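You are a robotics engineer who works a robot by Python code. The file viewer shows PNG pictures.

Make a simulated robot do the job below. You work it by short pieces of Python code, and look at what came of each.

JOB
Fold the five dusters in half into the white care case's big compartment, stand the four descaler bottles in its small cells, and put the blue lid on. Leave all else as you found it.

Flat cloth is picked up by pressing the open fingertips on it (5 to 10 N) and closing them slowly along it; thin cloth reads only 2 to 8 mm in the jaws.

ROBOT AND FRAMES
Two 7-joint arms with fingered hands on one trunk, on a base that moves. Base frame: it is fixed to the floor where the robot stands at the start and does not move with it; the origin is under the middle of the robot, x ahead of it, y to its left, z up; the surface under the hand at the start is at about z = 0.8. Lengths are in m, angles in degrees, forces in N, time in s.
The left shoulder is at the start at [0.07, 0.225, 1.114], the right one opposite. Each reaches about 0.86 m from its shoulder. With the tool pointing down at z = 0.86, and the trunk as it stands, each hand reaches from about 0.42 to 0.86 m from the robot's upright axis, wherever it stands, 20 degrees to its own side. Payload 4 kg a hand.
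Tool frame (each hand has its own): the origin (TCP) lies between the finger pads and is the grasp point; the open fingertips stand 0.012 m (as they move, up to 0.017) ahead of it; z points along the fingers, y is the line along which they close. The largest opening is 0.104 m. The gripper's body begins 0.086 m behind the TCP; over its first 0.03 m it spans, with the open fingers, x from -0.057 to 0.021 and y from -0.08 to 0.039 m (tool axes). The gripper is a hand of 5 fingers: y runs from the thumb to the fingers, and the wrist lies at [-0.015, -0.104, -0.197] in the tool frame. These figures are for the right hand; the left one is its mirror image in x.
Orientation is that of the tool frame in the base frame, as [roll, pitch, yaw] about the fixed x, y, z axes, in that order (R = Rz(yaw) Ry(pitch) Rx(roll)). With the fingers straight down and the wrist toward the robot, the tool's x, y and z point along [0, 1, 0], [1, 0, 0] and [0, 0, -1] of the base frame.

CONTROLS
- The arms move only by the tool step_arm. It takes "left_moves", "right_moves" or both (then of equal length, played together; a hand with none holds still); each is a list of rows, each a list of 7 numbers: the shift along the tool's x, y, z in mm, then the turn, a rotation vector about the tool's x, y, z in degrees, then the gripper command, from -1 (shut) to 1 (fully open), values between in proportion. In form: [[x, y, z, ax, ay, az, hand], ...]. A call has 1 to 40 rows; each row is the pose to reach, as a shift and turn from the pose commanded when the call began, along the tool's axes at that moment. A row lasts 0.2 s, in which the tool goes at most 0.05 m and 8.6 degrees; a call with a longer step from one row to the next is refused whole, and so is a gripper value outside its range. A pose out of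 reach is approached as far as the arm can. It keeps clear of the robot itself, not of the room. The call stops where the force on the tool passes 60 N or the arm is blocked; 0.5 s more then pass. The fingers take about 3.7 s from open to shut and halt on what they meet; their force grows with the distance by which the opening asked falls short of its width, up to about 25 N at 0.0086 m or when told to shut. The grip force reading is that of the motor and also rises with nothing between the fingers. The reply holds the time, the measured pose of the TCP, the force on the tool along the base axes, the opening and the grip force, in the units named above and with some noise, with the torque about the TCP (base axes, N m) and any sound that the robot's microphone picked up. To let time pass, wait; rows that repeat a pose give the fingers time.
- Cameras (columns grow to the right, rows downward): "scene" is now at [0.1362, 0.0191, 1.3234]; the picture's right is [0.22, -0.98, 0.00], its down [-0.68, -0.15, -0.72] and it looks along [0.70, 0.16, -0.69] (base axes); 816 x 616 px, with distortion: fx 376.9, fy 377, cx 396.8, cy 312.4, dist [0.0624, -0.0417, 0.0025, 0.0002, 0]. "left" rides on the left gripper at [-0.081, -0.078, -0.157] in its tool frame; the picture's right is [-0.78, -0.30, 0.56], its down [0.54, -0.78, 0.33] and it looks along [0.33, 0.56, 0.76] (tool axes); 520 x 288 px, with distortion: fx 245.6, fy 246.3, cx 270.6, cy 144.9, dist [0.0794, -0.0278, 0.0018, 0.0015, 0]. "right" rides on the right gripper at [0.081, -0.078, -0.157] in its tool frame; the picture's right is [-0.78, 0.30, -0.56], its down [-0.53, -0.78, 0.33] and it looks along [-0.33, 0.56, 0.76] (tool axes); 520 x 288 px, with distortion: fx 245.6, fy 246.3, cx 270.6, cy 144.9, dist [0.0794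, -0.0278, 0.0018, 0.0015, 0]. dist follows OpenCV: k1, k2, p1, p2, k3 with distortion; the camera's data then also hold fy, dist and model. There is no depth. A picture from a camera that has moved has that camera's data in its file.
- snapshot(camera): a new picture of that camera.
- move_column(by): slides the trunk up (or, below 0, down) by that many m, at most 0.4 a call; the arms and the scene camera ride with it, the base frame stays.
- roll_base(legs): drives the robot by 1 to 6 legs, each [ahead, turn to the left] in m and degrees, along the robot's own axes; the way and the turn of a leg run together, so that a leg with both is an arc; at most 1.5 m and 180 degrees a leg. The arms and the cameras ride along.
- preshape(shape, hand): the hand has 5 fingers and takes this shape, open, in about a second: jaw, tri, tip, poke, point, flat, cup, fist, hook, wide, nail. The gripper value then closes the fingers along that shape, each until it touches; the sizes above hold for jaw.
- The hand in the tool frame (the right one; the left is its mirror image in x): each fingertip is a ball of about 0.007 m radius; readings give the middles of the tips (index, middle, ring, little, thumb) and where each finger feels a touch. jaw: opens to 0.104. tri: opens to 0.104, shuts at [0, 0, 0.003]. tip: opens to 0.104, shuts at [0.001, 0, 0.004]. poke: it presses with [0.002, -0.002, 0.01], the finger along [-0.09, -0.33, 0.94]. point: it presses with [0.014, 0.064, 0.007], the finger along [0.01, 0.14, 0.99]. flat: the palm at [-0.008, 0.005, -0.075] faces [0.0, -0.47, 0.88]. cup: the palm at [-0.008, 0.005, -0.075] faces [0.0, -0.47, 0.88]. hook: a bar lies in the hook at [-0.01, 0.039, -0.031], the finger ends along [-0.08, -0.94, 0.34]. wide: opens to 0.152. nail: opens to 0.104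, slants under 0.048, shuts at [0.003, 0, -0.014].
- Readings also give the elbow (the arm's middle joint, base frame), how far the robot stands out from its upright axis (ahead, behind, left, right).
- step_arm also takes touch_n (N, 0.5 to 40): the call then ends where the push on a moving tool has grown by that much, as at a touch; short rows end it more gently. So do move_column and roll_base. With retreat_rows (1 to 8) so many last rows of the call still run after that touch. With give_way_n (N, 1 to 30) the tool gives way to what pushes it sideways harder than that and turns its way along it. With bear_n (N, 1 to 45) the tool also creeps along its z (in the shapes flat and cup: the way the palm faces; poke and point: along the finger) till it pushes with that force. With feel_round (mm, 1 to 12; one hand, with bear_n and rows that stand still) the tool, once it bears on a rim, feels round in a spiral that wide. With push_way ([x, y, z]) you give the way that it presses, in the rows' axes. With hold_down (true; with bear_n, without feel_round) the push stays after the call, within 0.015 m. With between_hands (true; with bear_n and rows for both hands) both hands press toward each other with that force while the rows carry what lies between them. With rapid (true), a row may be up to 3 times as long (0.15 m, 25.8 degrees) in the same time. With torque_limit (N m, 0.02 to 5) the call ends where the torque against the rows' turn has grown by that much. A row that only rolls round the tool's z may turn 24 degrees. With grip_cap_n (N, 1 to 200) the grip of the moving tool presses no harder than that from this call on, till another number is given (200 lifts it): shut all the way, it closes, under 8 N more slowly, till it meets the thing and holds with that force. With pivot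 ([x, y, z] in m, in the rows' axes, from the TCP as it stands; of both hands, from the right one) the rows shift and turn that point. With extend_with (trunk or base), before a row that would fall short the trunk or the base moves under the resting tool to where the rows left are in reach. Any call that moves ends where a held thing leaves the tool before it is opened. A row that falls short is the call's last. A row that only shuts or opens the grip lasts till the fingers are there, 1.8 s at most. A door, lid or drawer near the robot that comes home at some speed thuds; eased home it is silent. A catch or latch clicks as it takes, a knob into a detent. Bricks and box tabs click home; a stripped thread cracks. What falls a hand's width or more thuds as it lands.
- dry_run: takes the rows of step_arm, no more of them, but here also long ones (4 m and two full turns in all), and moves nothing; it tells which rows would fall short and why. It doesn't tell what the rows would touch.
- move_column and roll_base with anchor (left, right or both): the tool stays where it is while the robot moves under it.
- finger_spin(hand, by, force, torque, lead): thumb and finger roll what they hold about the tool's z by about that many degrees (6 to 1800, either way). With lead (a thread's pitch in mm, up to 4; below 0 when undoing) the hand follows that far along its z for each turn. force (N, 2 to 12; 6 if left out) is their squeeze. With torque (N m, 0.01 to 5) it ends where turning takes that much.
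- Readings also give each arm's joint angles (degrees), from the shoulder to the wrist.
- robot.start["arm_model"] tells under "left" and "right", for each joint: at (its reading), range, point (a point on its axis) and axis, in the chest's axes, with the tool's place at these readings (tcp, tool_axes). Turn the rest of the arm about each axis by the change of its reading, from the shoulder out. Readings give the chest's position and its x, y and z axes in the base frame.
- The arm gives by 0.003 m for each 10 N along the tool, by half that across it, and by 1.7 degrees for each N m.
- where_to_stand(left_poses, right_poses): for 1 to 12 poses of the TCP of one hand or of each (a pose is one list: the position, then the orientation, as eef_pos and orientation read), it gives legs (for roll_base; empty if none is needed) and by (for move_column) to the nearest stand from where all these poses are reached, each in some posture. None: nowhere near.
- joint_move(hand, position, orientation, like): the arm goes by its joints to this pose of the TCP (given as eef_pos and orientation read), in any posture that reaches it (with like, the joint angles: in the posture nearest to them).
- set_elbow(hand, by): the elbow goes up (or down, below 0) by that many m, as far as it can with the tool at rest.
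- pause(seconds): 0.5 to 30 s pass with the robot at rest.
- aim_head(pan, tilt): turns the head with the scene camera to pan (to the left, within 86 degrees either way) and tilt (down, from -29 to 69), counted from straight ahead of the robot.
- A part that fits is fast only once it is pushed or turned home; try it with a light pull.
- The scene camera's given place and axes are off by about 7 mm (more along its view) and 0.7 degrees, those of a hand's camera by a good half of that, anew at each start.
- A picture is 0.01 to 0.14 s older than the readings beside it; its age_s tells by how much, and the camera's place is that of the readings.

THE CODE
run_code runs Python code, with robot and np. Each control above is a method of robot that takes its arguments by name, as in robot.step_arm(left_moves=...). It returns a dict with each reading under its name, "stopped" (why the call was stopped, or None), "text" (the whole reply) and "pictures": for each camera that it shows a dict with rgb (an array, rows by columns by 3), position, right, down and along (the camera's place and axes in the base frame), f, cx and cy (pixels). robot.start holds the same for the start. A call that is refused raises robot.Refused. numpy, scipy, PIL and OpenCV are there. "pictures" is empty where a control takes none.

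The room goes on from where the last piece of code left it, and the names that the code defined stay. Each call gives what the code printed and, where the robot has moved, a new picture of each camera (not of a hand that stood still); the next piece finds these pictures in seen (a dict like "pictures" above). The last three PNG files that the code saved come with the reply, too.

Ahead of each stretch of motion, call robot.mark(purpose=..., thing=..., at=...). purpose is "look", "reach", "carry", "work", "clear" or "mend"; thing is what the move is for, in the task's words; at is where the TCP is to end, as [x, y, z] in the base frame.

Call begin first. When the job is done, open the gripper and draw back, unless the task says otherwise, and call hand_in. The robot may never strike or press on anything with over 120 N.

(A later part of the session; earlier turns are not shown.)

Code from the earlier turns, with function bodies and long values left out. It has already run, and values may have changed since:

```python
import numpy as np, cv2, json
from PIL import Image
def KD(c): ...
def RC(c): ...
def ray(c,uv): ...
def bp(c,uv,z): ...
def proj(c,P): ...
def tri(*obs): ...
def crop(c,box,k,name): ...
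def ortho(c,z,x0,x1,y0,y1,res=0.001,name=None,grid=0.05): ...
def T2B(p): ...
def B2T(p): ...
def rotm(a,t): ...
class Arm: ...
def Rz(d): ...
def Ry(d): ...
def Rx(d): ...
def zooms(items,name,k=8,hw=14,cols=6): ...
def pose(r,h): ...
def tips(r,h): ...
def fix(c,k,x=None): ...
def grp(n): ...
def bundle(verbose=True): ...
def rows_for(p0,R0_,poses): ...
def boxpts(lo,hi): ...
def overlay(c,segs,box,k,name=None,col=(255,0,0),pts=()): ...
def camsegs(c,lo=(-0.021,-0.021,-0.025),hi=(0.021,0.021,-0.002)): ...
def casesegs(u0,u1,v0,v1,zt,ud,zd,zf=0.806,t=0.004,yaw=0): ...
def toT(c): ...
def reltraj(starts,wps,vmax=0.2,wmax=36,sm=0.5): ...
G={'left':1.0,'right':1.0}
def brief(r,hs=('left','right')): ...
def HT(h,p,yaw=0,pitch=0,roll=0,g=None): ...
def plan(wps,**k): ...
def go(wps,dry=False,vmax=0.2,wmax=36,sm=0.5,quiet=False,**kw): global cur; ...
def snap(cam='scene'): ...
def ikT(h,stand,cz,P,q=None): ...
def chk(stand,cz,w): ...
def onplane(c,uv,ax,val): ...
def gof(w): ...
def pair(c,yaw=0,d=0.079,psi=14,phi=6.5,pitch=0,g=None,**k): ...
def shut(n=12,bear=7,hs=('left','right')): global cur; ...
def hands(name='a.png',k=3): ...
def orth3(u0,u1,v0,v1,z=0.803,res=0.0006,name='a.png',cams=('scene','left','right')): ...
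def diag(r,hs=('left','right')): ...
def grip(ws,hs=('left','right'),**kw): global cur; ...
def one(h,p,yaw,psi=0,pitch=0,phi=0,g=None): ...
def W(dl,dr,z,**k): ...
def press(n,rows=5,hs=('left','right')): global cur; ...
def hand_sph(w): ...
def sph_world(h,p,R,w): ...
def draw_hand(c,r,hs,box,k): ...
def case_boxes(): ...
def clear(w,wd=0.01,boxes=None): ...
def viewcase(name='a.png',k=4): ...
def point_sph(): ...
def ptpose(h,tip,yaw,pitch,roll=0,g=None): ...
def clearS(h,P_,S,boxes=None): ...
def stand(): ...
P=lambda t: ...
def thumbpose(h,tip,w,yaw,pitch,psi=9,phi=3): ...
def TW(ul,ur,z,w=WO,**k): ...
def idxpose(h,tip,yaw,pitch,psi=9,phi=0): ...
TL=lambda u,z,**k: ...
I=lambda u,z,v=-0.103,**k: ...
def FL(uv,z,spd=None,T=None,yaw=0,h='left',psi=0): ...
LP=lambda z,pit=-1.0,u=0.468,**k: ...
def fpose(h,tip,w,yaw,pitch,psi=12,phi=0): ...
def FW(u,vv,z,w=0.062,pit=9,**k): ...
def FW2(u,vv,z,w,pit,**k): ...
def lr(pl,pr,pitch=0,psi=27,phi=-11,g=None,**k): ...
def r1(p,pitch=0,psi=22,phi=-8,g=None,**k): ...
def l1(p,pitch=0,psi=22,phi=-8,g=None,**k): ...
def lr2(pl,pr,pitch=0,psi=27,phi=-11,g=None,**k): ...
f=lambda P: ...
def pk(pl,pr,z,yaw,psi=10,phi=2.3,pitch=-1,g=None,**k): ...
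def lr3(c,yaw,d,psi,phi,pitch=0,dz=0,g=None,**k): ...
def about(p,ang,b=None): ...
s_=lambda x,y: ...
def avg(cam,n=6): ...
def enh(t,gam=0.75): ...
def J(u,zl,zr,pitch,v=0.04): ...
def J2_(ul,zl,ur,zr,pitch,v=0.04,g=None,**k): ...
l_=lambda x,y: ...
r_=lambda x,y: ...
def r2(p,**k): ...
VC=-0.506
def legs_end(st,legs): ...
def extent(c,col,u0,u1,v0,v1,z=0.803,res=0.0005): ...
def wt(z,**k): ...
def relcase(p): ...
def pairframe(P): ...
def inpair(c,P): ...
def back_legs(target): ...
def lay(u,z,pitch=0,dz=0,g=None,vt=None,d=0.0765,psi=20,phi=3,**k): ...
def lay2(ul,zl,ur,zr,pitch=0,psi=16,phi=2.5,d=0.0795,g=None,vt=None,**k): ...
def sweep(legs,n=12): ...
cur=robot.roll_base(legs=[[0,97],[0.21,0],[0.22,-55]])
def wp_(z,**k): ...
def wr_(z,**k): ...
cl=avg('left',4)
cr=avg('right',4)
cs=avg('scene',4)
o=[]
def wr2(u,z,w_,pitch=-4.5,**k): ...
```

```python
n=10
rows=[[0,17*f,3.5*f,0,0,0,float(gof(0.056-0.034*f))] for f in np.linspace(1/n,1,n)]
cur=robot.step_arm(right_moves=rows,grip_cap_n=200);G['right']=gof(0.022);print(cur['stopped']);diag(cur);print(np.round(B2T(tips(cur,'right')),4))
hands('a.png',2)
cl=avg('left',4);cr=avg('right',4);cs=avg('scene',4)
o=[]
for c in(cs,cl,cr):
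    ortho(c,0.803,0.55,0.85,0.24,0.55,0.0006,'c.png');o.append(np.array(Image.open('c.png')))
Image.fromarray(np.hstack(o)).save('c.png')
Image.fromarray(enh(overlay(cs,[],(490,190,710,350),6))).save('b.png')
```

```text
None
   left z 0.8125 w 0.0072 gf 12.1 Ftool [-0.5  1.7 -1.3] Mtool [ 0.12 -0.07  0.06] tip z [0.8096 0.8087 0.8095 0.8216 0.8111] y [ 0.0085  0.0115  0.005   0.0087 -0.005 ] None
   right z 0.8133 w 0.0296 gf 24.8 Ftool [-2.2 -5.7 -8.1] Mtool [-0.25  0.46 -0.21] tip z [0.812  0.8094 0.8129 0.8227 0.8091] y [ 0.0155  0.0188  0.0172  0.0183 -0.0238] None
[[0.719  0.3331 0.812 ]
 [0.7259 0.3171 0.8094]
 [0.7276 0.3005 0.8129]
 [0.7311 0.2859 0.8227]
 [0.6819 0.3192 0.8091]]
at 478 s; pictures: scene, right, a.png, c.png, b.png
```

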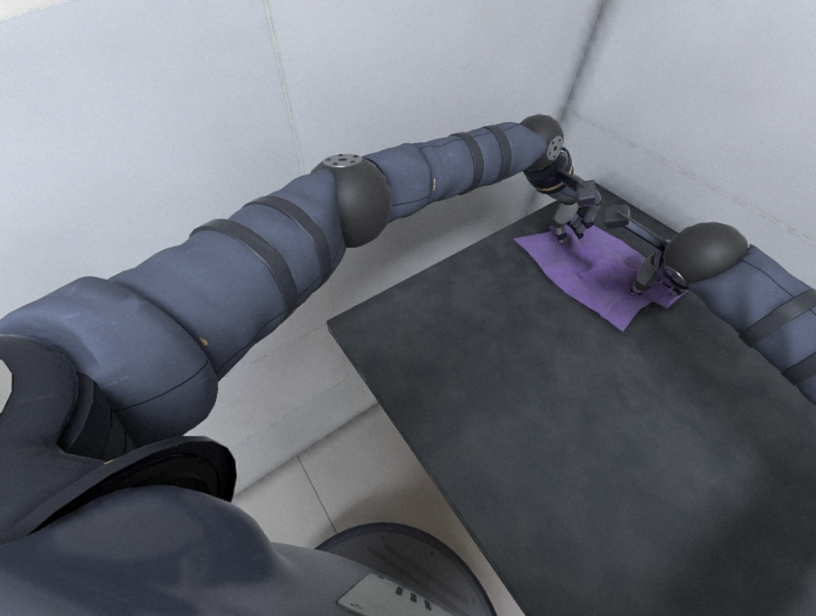

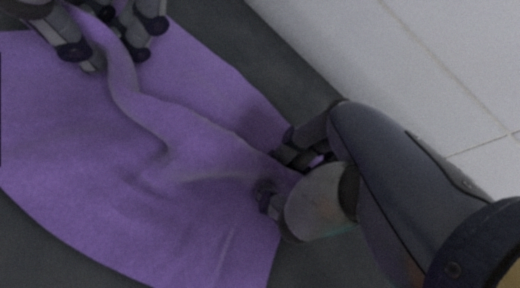

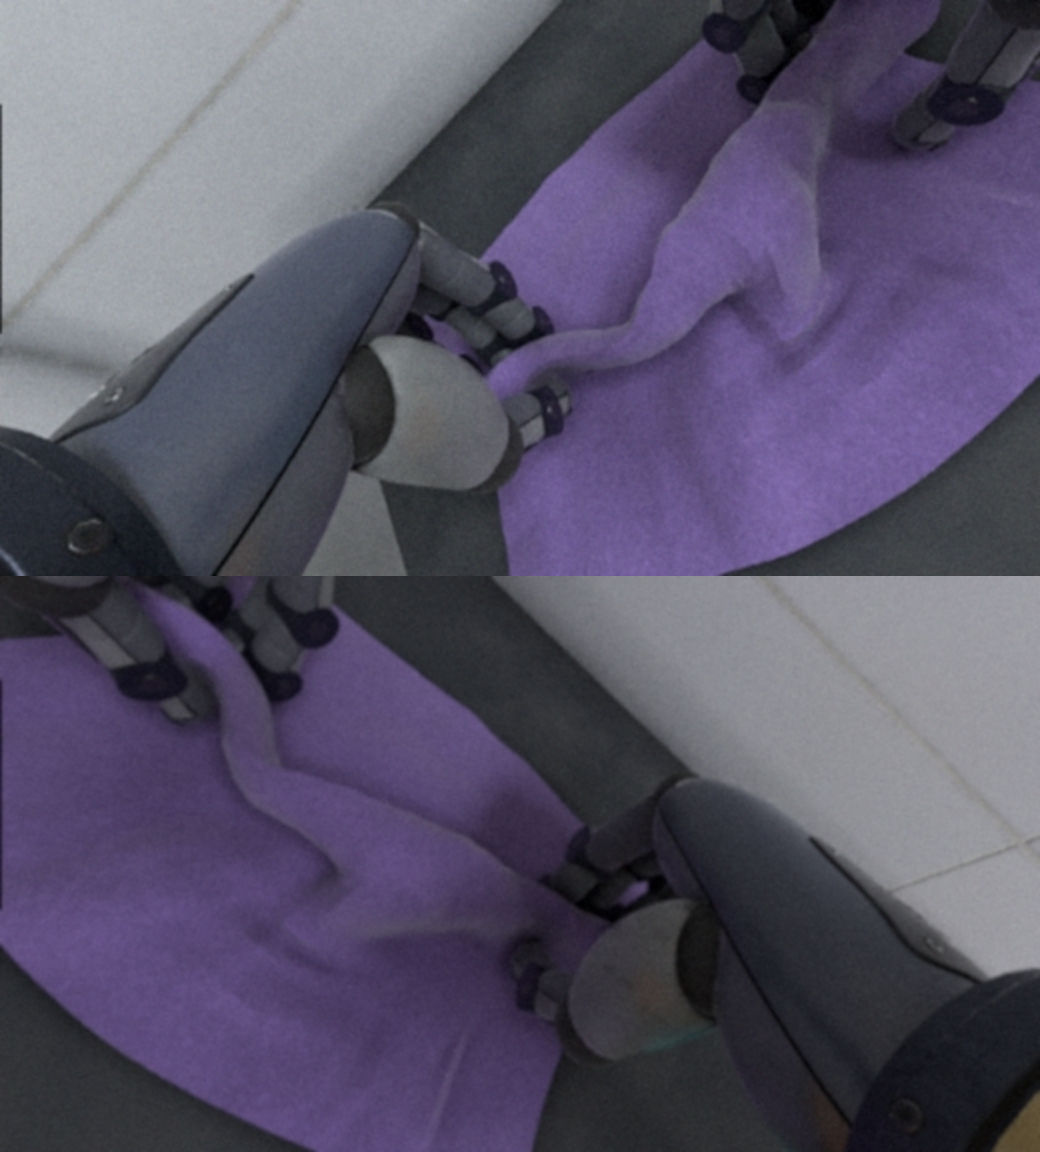

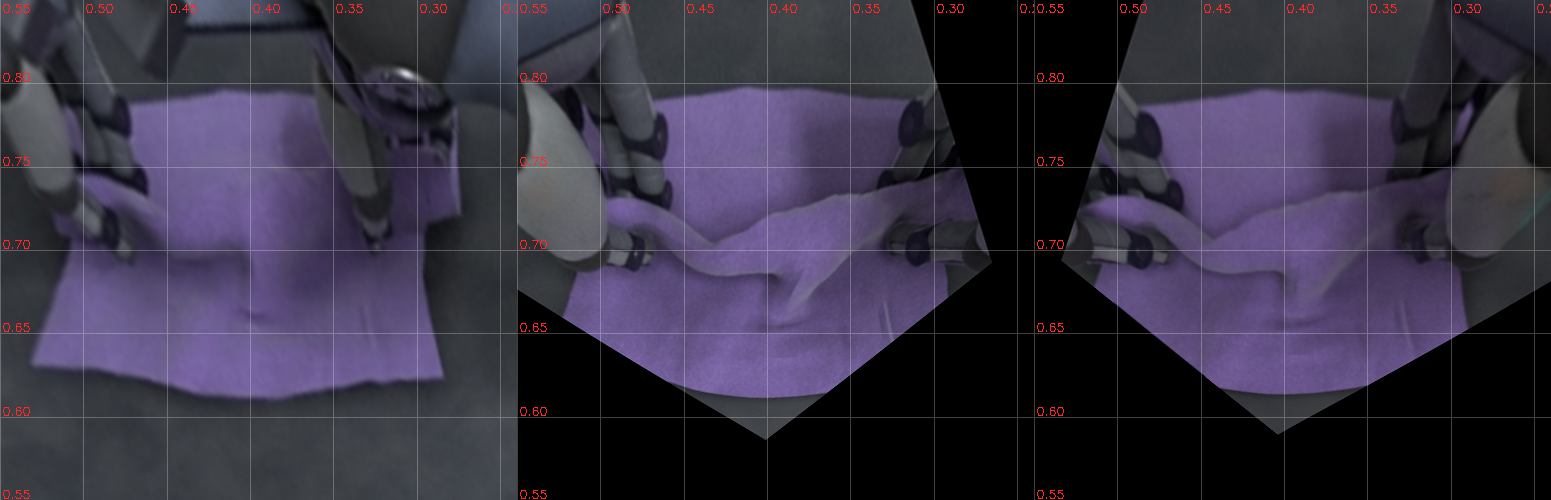

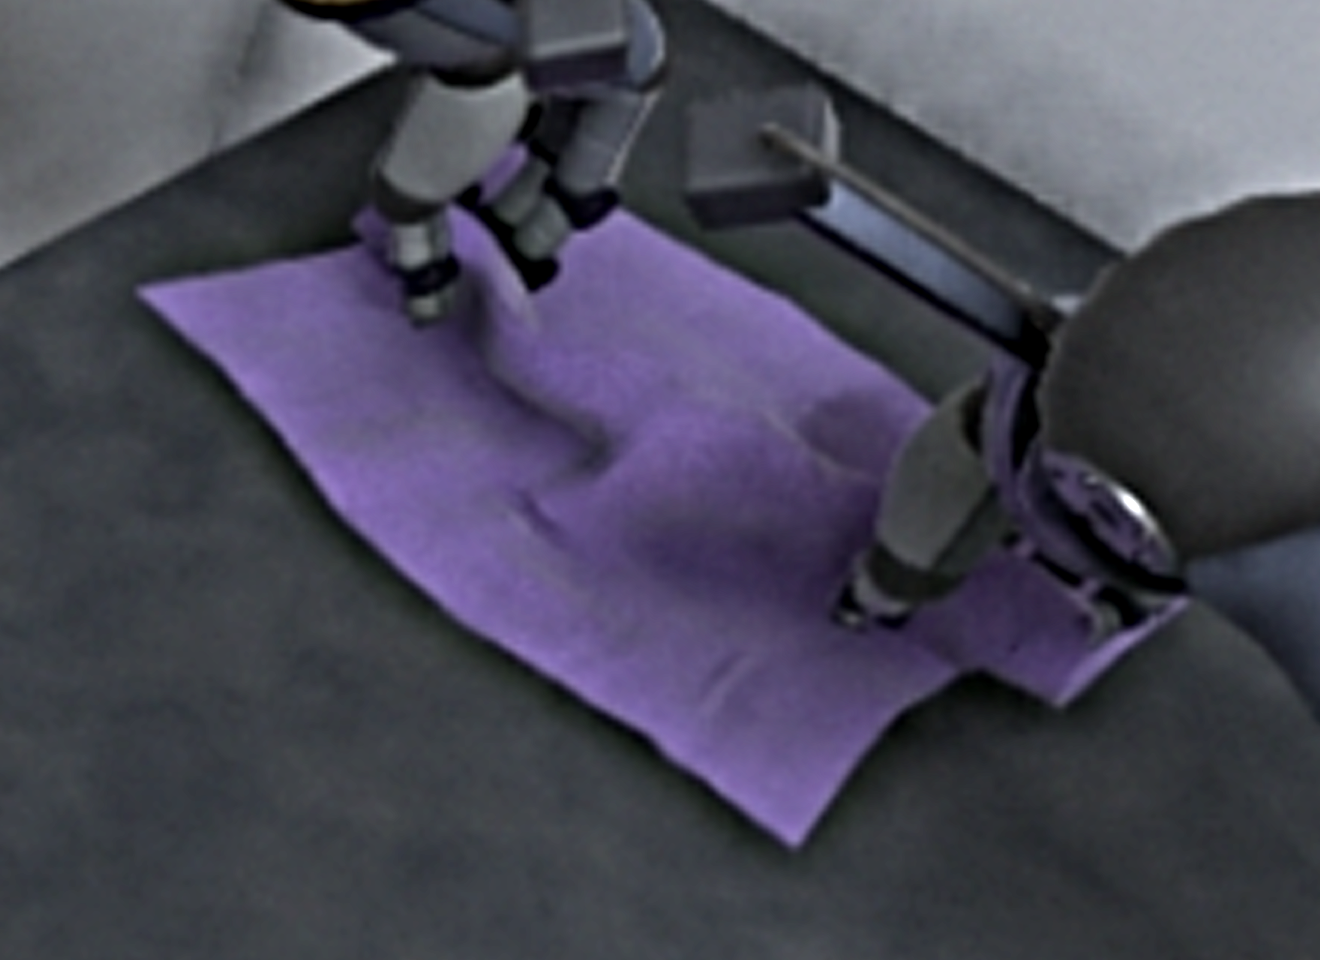

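```python
robot.mark(purpose='work',thing='purple duster',at=list(T2B([0.703,0.32,0.814])))
rows=[[0,-1,-2,0,0,0,float(gof(0.02))],[0,-2,-3.5,0,0,0,float(gof(0.012))],[0,-2,-3.5,0,0,0,-1],[0,-2,-3.5,0,0,0,-1]]
cur=robot.step_arm(right_moves=rows,grip_cap_n=12);G['right']=-1;print(cur['stopped']);diag(cur);print(np.round(B2T(tips(cur,'right')),4))
hands('a.png',2)
for h in('left','right'): print(B2T(pose(cur,h)[0]))
```

```text
None
   left z 0.8125 w 0.0064 gf 12.1 Ftool [-1.8  1.9 -1.5] Mtool [ 0.01 -0.02  0.05] tip z [0.8091 0.8086 0.8095 0.8219 0.8111] y [ 0.0099  0.0103  0.005   0.0074 -0.005 ] None
   right z 0.8144 w 0.0 gf 11.5 Ftool [-1.1  1.4 -2.4] Mtool [-0.38  0.3  -0.27] tip z [0.8103 0.8089 0.8114 0.8234 0.8099] y [ 0.0042  0.0049  0.0002  0.0025 -0.0094] None
[[0.7084 0.3283 0.8103]
 [0.7123 0.3134 0.8089]
 [0.7112 0.295  0.8114]
 [0.7158 0.2799 0.8234]
 [0.6963 0.3198 0.8099]]
[0.701  0.4709 0.8125]
[0.705  0.3224 0.8144]
at 480 s; pictures: scene, right, a.png
```

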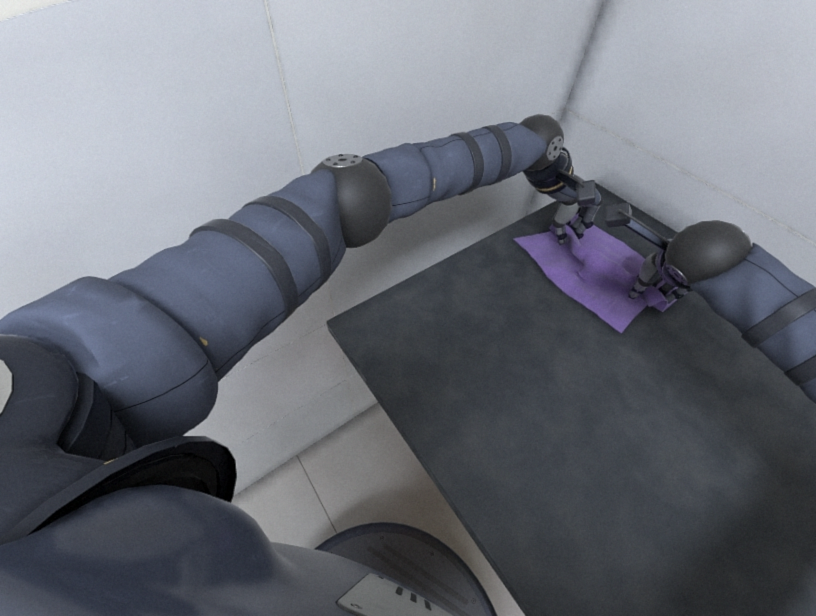

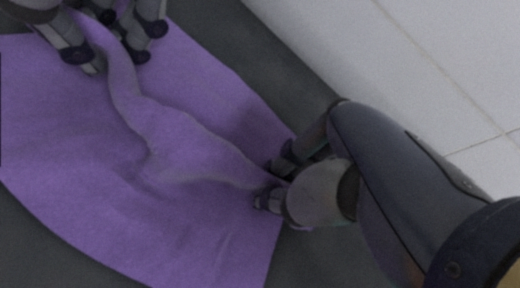

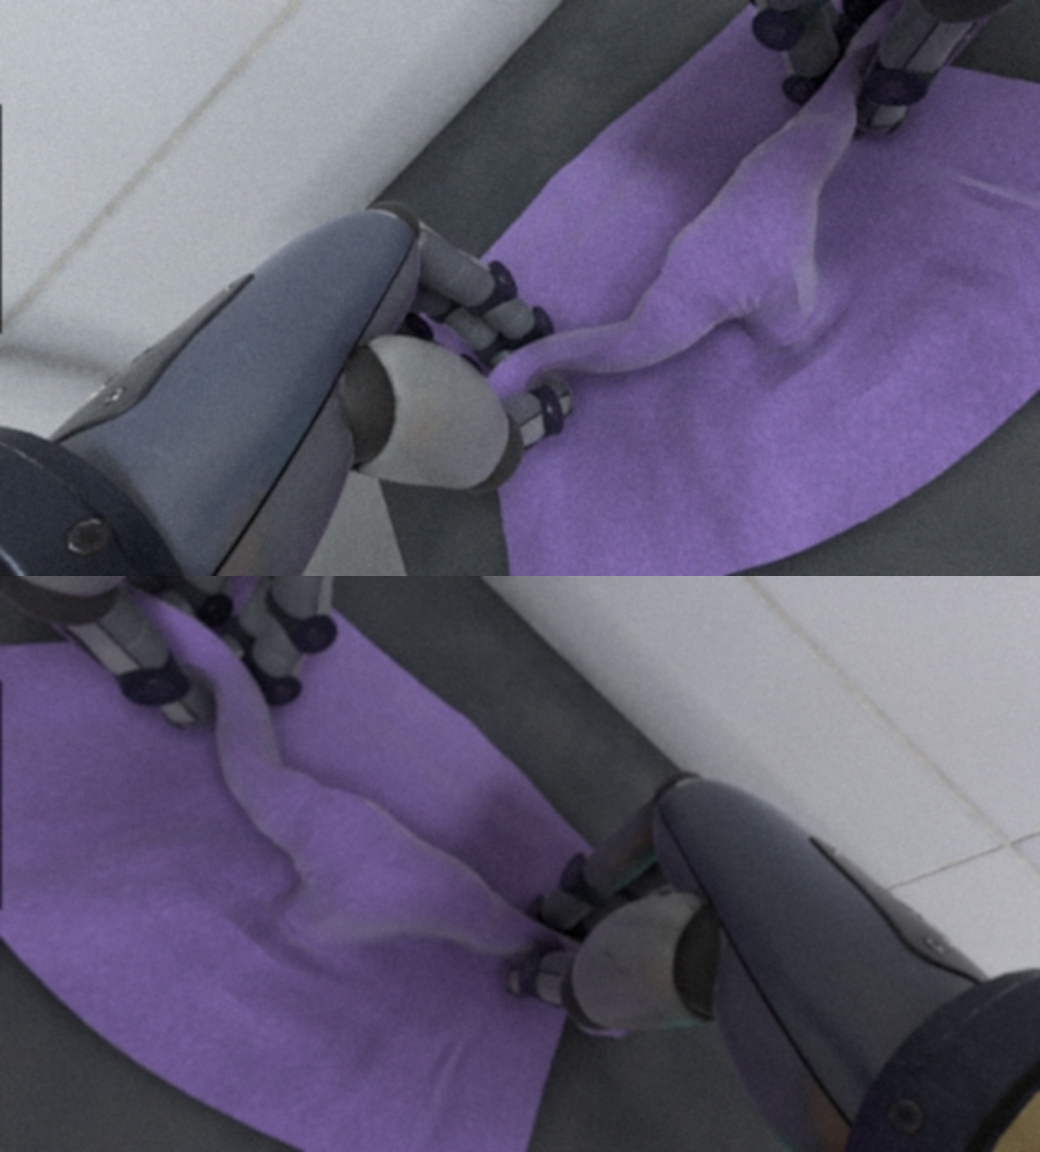

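```python
robot.mark(purpose='carry',thing='purple duster',at=list(T2B([0.44,VC,1.06])))
w1=lr3((0.701,0.396,0.865),-1,0.077,15,4,pitch=-1,v=0.05)
w2=lr3((0.693,0.388,0.96),1,0.079,17,3,pitch=-1,v=0.12)
tr=go([w1,w2],dry=True)
print([clear({h:tr[h][i][:2] for h in tr},0.012)['hands'] for i in range(len(tr['left']))])
go([w1,w2]);diag(cur)
hands('a.png',2)
cs=avg('scene',4);S_h1=cs;P_h1={h:pose(cur,h) for h in('left','right')}
Image.fromarray(enh(overlay(cs,[],(520,110,760,335),5))).save('b.png')
```

```text
12 rows; every row is in reach
left fingertips at the last pose, as now bent (base frame): [[0.502, 0.67, 0.955], [0.5, 0.687, 0.955], [0.494, 0.704, 0.956], [0.495, 0.72, 0.969], [0.486, 0.674, 0.958]]
right fingertips at the last pose, as now bent (base frame): [[0.547, 0.534, 0.953], [0.558, 0.522, 0.952], [0.564, 0.506, 0.955], [0.575, 0.495, 0.968], [0.541, 0.522, 0.954]]
[8, 8, 10, 11, 12, 14, 15, 16, 18, 19, 20, 20]
t 482.8 stopped None base [0.054 0.116] 26.1 chest 1.1149
  left [0.6923 0.4675 0.9581] rpy(T) [ -2.9  -1.1 -15.8] F [-0.2 -0.9 -2.2] w 0.0064 gf 12.1 q [89.3, 12.2, -78.8, 46.4, 90.5, -60.2, -9.4] elb [0.29 0.54 1.12]
  right [0.694  0.3095 0.9574] rpy(T) [ 2.7 -0.7 18. ] F [ 0.9 -0.  -0.8] w 0.0 gf 11.9 q [80.3, 27.2, -69.0, 86.7, 47.5, -86.1, 62.2] elb [ 0.54 -0.04  1.07]
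   left joints allow a turn about the tool's z of: [20.0, -90.0] | right joints allow a turn about the tool's z of: [100.0, -120.0]
   left z 0.9581 w 0.0064 gf 12.1 Ftool [-0.8 -0.   2.2] Mtool [-0.33 -0.15  0.04] tip z [0.9543 0.9543 0.9557 0.9685 0.9567] y [ 0.0099  0.0103  0.005   0.0074 -0.005 ] None
   right z 0.9574 w 0.0 gf 11.9 Ftool [-0.4  0.9  0.8] Mtool [ 0.08  0.31 -0.2 ] tip z [0.9526 0.9519 0.9552 0.9674 0.9535] y [ 0.005   0.0049  0.0002  0.0025 -0.0094] None
at 483 s; pictures: scene, right, left, a.png, b.png
```

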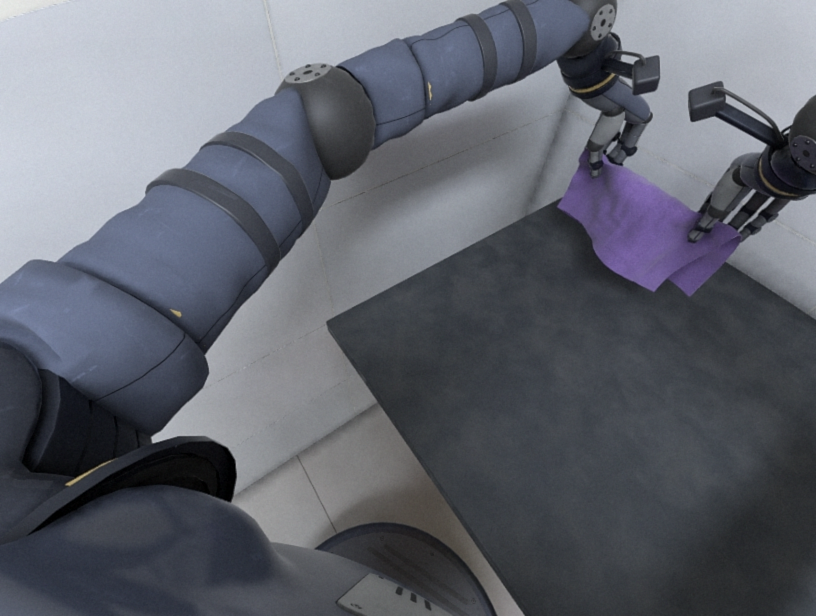

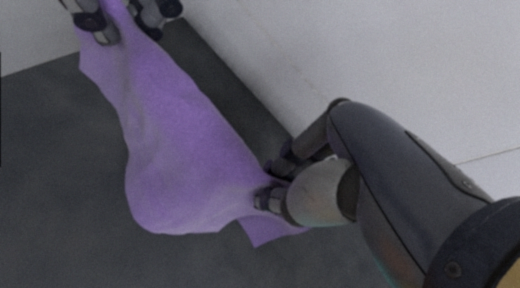

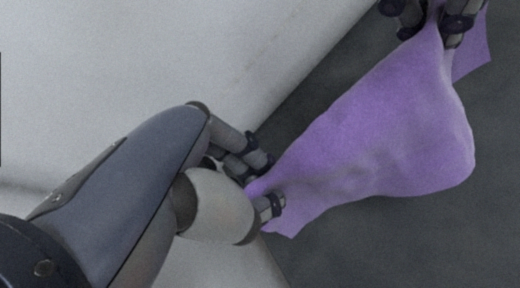

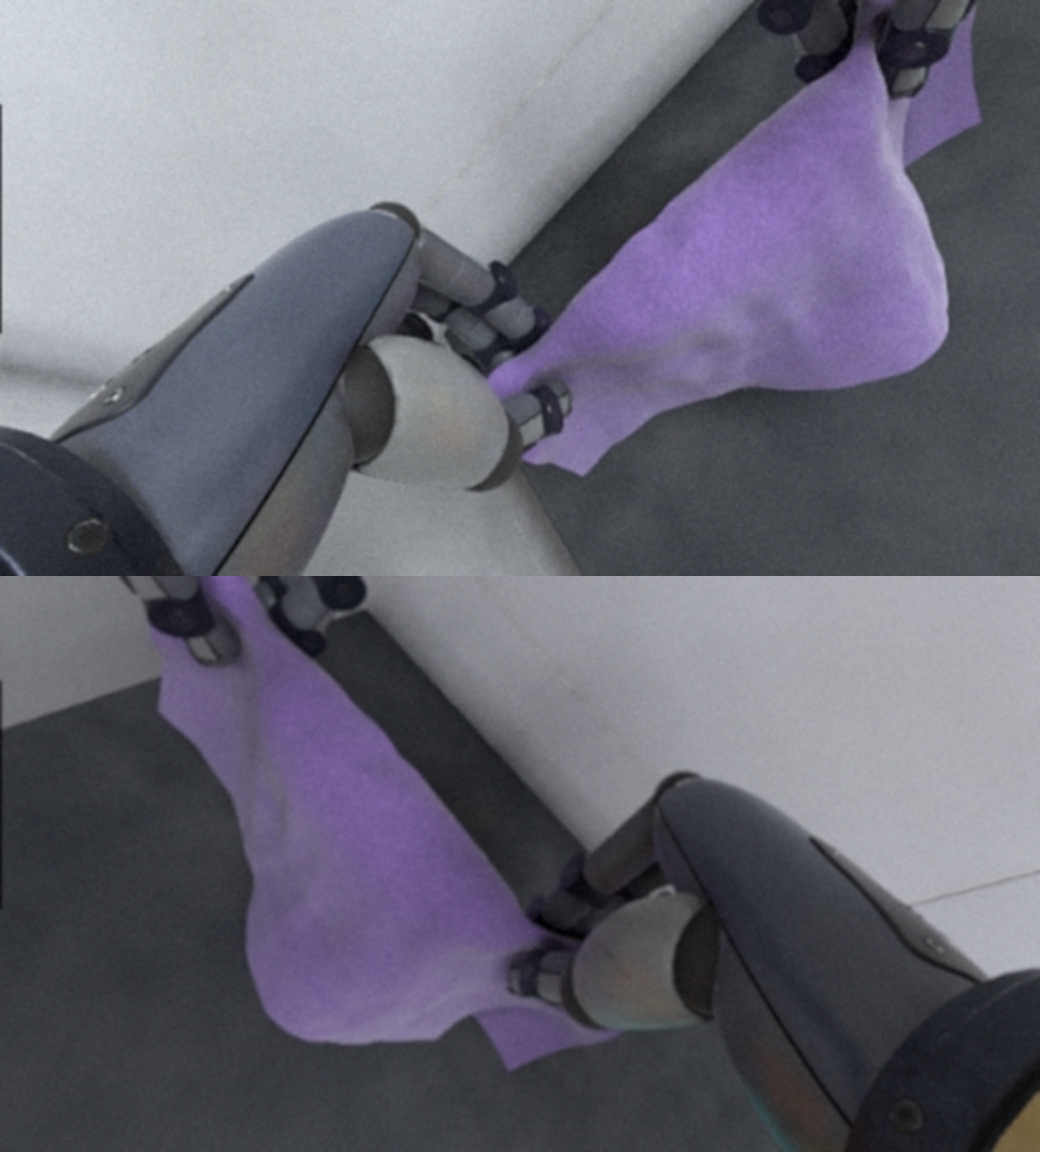

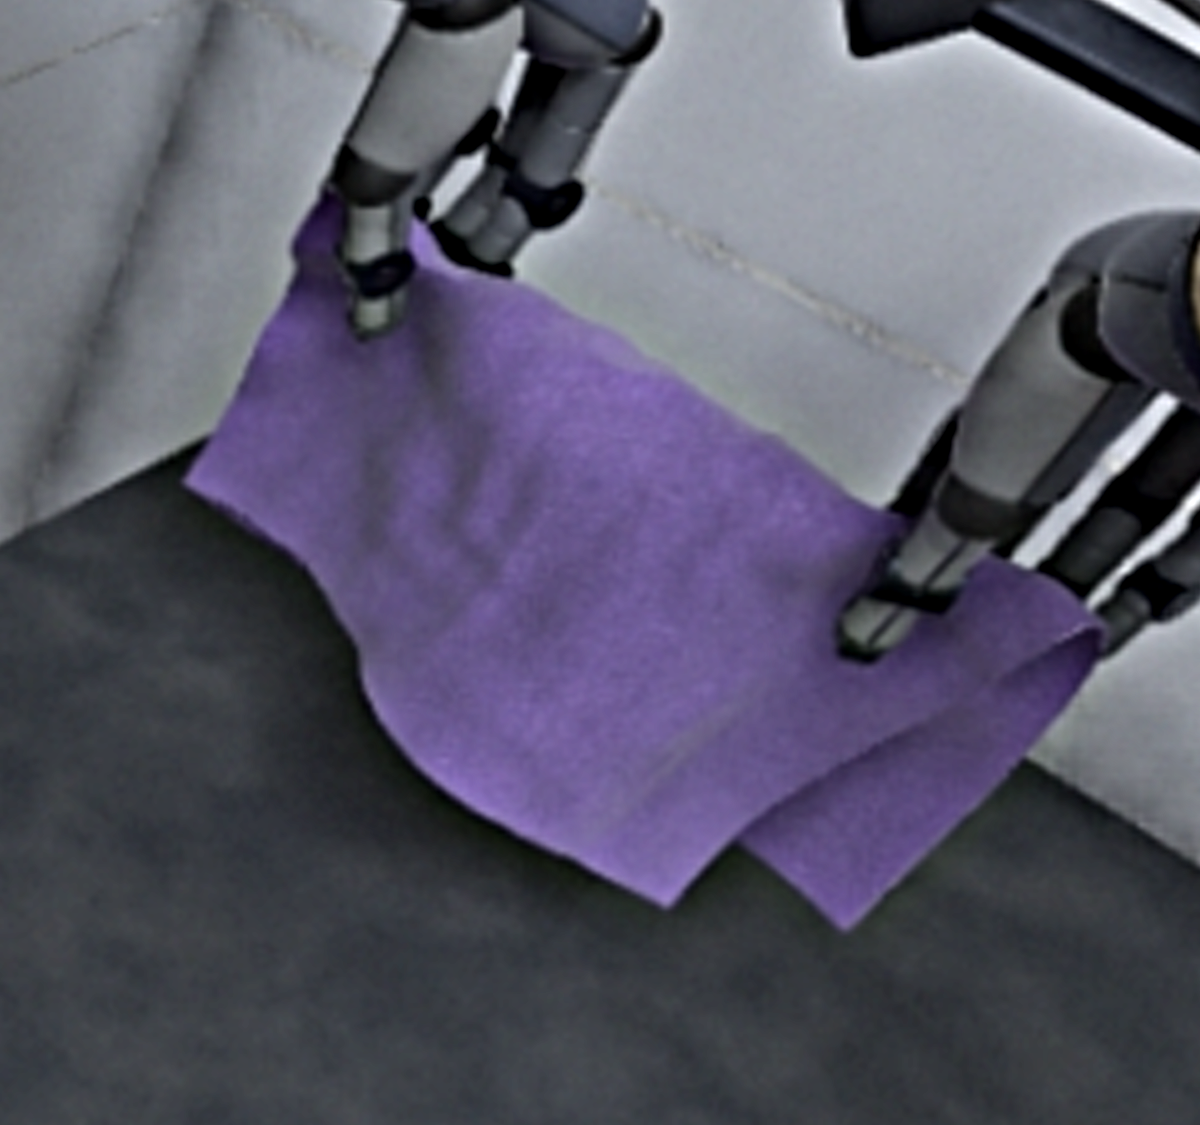

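```python
A1=inpair(S_h1,P_h1);Lp=inpair(avg('left',4),P_h1);Rp=inpair(avg('right',4),P_h1)
print('NR',tri((A1,(653.4,291.6)),(Rp,(218.5,232))))
print('FR',tri((A1,(689.2,296.2)),(Rp,(255.5,247)),(Lp,(491,61))))
print('NL',tri((A1,(557,206.6)),(Rp,(79.5,67.5)),(Lp,(291.5,237.5))))
print('belly',tri((Lp,(470,172)),(Rp,(147,230))))
for x in (0,0.015,0.03): print(x,np.round(onplane(A1,[(740,236),(586,149)],0,x),3))
rows=[]
for z in (-0.085,-0.10):
    o=[]
    for c in(A1,Lp,Rp):
        ortho(c,z,-0.09,0.06,-0.16,0.16,0.0006,'b.png',grid=0.02);o.append(np.array(Image.open('b.png')))
    rows.append(np.hstack(o))
Image.fromarray(np.vstack(rows)).save('b.png')
```

```text
NR (array([-0.0154, -0.0916, -0.1067]), [0.0011, 0.0011])
FR (array([-0.0074, -0.1281, -0.0852]), [0.0001, 0.0014, 0.0015])
NL (array([ 0.0023,  0.1193, -0.0939]), [0.0004, 0.0009, 0.0009])
belly (array([-0.0616, -0.0376, -0.0847]), [0.0003, 0.0003])
0 [[ 0.    -0.12   0.02 ]
 [ 0.     0.113  0.019]]
0.015 [[ 0.015 -0.119  0.011]
 [ 0.015  0.12   0.011]]
0.03 [[ 0.03  -0.117  0.003]
 [ 0.03   0.128  0.002]]
at 483 s; pictures: b.png
```

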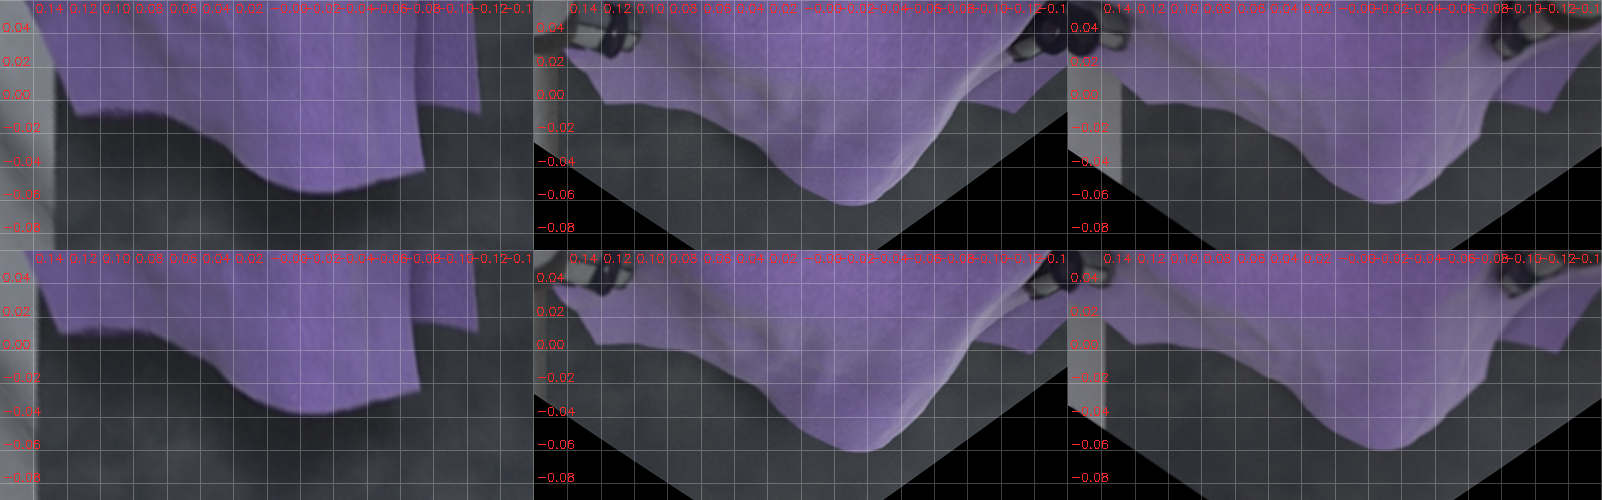

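```python
pc,a=relcase((0.43,VC,1.05));print(pc,a)
w3=lr3(pc,a,0.081,18,0,pitch=0)
wm=lr3((np.array([0.693,0.388,0.96])+pc)/2+[0.005,0,0.01],a/2,0.080,18,2,pitch=-0.5)
tr=go([wm,w3],dry=True)
print([clear({h:tr[h][i][:2] for h in tr},0.012)['hands'] for i in range(len(tr['left']))])
print([round(float(np.linalg.norm(tr['left'][i][0]-tr['right'][i][0])),3) for i in range(len(tr['left']))])
chk(stand(),1.116,wm);chk(stand(),1.116,w3)
```

```text
[0.6021 0.3382 1.05  ] 44.8
9 rows; every row is in reach
left fingertips at the last pose, as now bent (base frame): [[0.388, 0.561, 1.047], [0.376, 0.573, 1.048], [0.36, 0.581, 1.05], [0.351, 0.592, 1.063], [0.375, 0.554, 1.05]]
right fingertips at the last pose, as now bent (base frame): [[0.519, 0.493, 1.045], [0.535, 0.492, 1.045], [0.552, 0.485, 1.049], [0.567, 0.485, 1.062], [0.524, 0.481, 1.046]]
[19, 18, 17, 17, 16, 13, 11, 10, 11]
[0.157, 0.156, 0.156, 0.157, 0.158, 0.158, 0.159, 0.161, 0.162]
(np.float64(0.053987025897919434), np.float64(0.11645866663626792), 26.1) 1.116  l e0.000 a0.0 q[ 90  23 -74  80  67 -74  36] elb[0.25 0.59 1.12] r e0.000 a0.0 q[ 89  34 -72  89  67 -77  39] elb[ 0.55 -0.08  1.12]
(np.float64(0.053987025897919434), np.float64(0.11645866663626792), 26.1) 1.116  l e0.000 a0.0 q[113  24 -96  99  75 -81  77] elb[0.22 0.58 1.24] r e0.000 a0.0 q[ 92  36 -69  88  81 -76  14] elb[ 0.54 -0.1   1.13]
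at 483 s; pictures: scene
```

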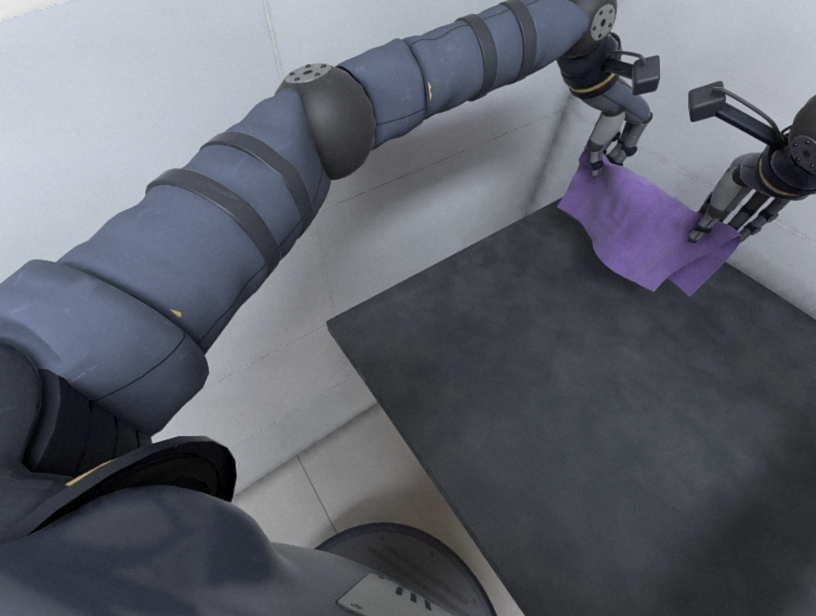

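```python
cs=avg('scene',3)
print(np.round(onplane(cs,[(242,493),(300,454),(372,406)],2,0.0),3))
segs=[((-0.2,0.69,0),(0.9,0.69,0)),((0.915,0.69,0),(0.915,0.69,1.3))]
overlay(cs,[(np.array(a_),np.array(b_)) for a_,b_ in segs],(200,60,700,520),2,'a.png');
```

```text
[[-0.105  0.682  0.   ]
 [ 0.093  0.686  0.   ]
 [ 0.377  0.693  0.   ]]
at 483 s; pictures: a.png
```

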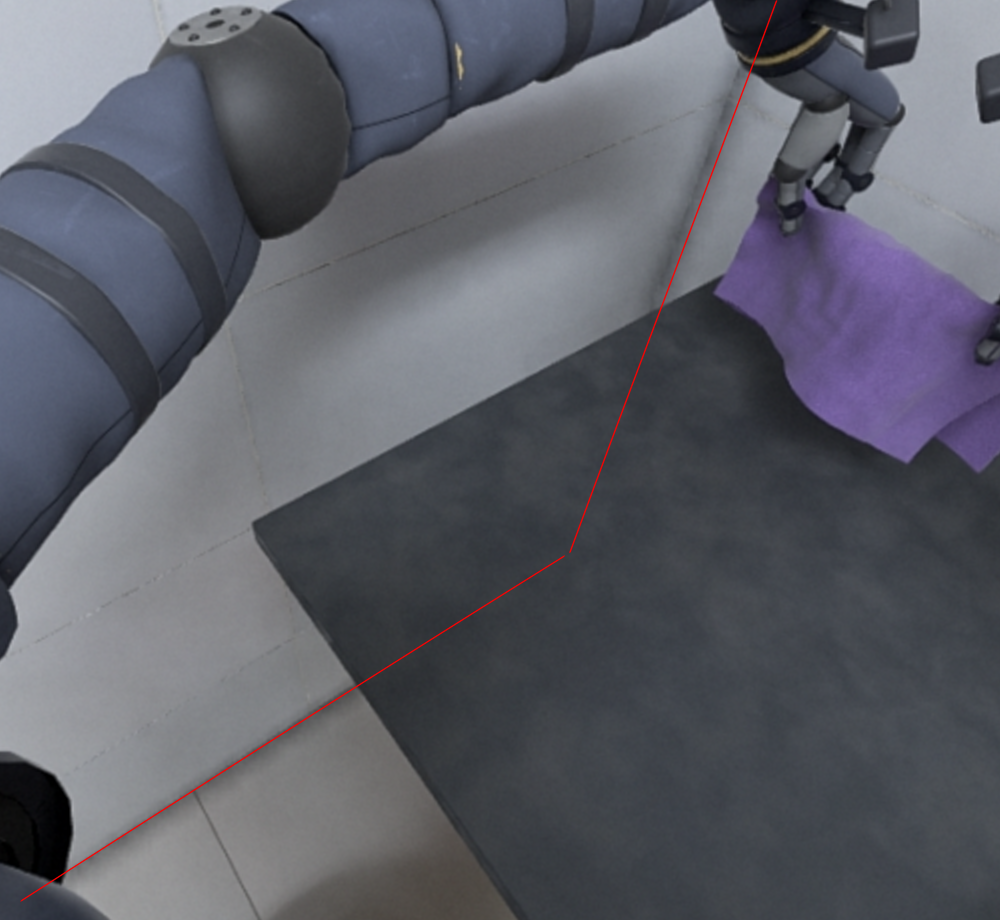

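```python
w3=lr3(pc,a,0.081,18,1,pitch=0)
go([wm,w3])
cs=avg('scene',4);S_h2=cs;P_h2={h:pose(cur,h) for h in('left','right')}
Image.fromarray(enh(overlay(cs,[],(516,100,816,320),4.5))).save('b.png');hands('a.png',2)
s=stand();tgt=(-0.118,-0.272,-18.0)
from scipy.optimize import least_squares
f=lambda x:np.array(legs_end(s,[[-0.22,x[0]],[x[1],0]])[:2])-tgt[:2]
best=min(((np.linalg.norm(f((t,l))),t,l) for t in np.arange(40,70,0.5) for l in np.arange(-0.3,-0.15,0.002)));print(best)
LB=[[-0.22,float(best[1])],[round(float(best[2]),3),0],[0,round(tgt[2]-s[2]-best[1],1)]];print(LB,sweep(LB))
```

```text
t 485.7 stopped None base [0.054 0.116] 26.1 chest 1.1141
  left [0.5448 0.3953 1.0504] rpy(T) [-0.7 -0.1 26.8] F [ 3.1 -1.4 -2.4] w 0.006 gf 11.8 q [107.4, 24.2, -88.1, 98.8, 71.3, -86.4, 75.8] elb [0.23 0.59 1.21]
  right [0.6585 0.2805 1.051 ] rpy(T) [ 0.9 -0.1 63. ] F [-1.7  2.  -3.2] w 0.0 gf 11.9 q [86.0, 34.6, -59.6, 87.3, 77.2, -81.5, 12.7] elb [ 0.54 -0.08  1.1 ]
   left joints allow a turn about the tool's z of: [150.0, -110.0] | right joints allow a turn about the tool's z of: [150.0, -90.0]
(np.float64(0.000999999999999987), np.float64(53.0), np.float64(-0.22399999999999992))
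[[-0.22, 53.0], [-0.224, 0], [0, np.float64(-97.1)]] ((np.float64(-0.117), np.float64(-0.272), np.float64(-18.0)), array([0.529, 0.529, 0.589]))
at 486 s; pictures: scene, right, left, b.png, a.png
```

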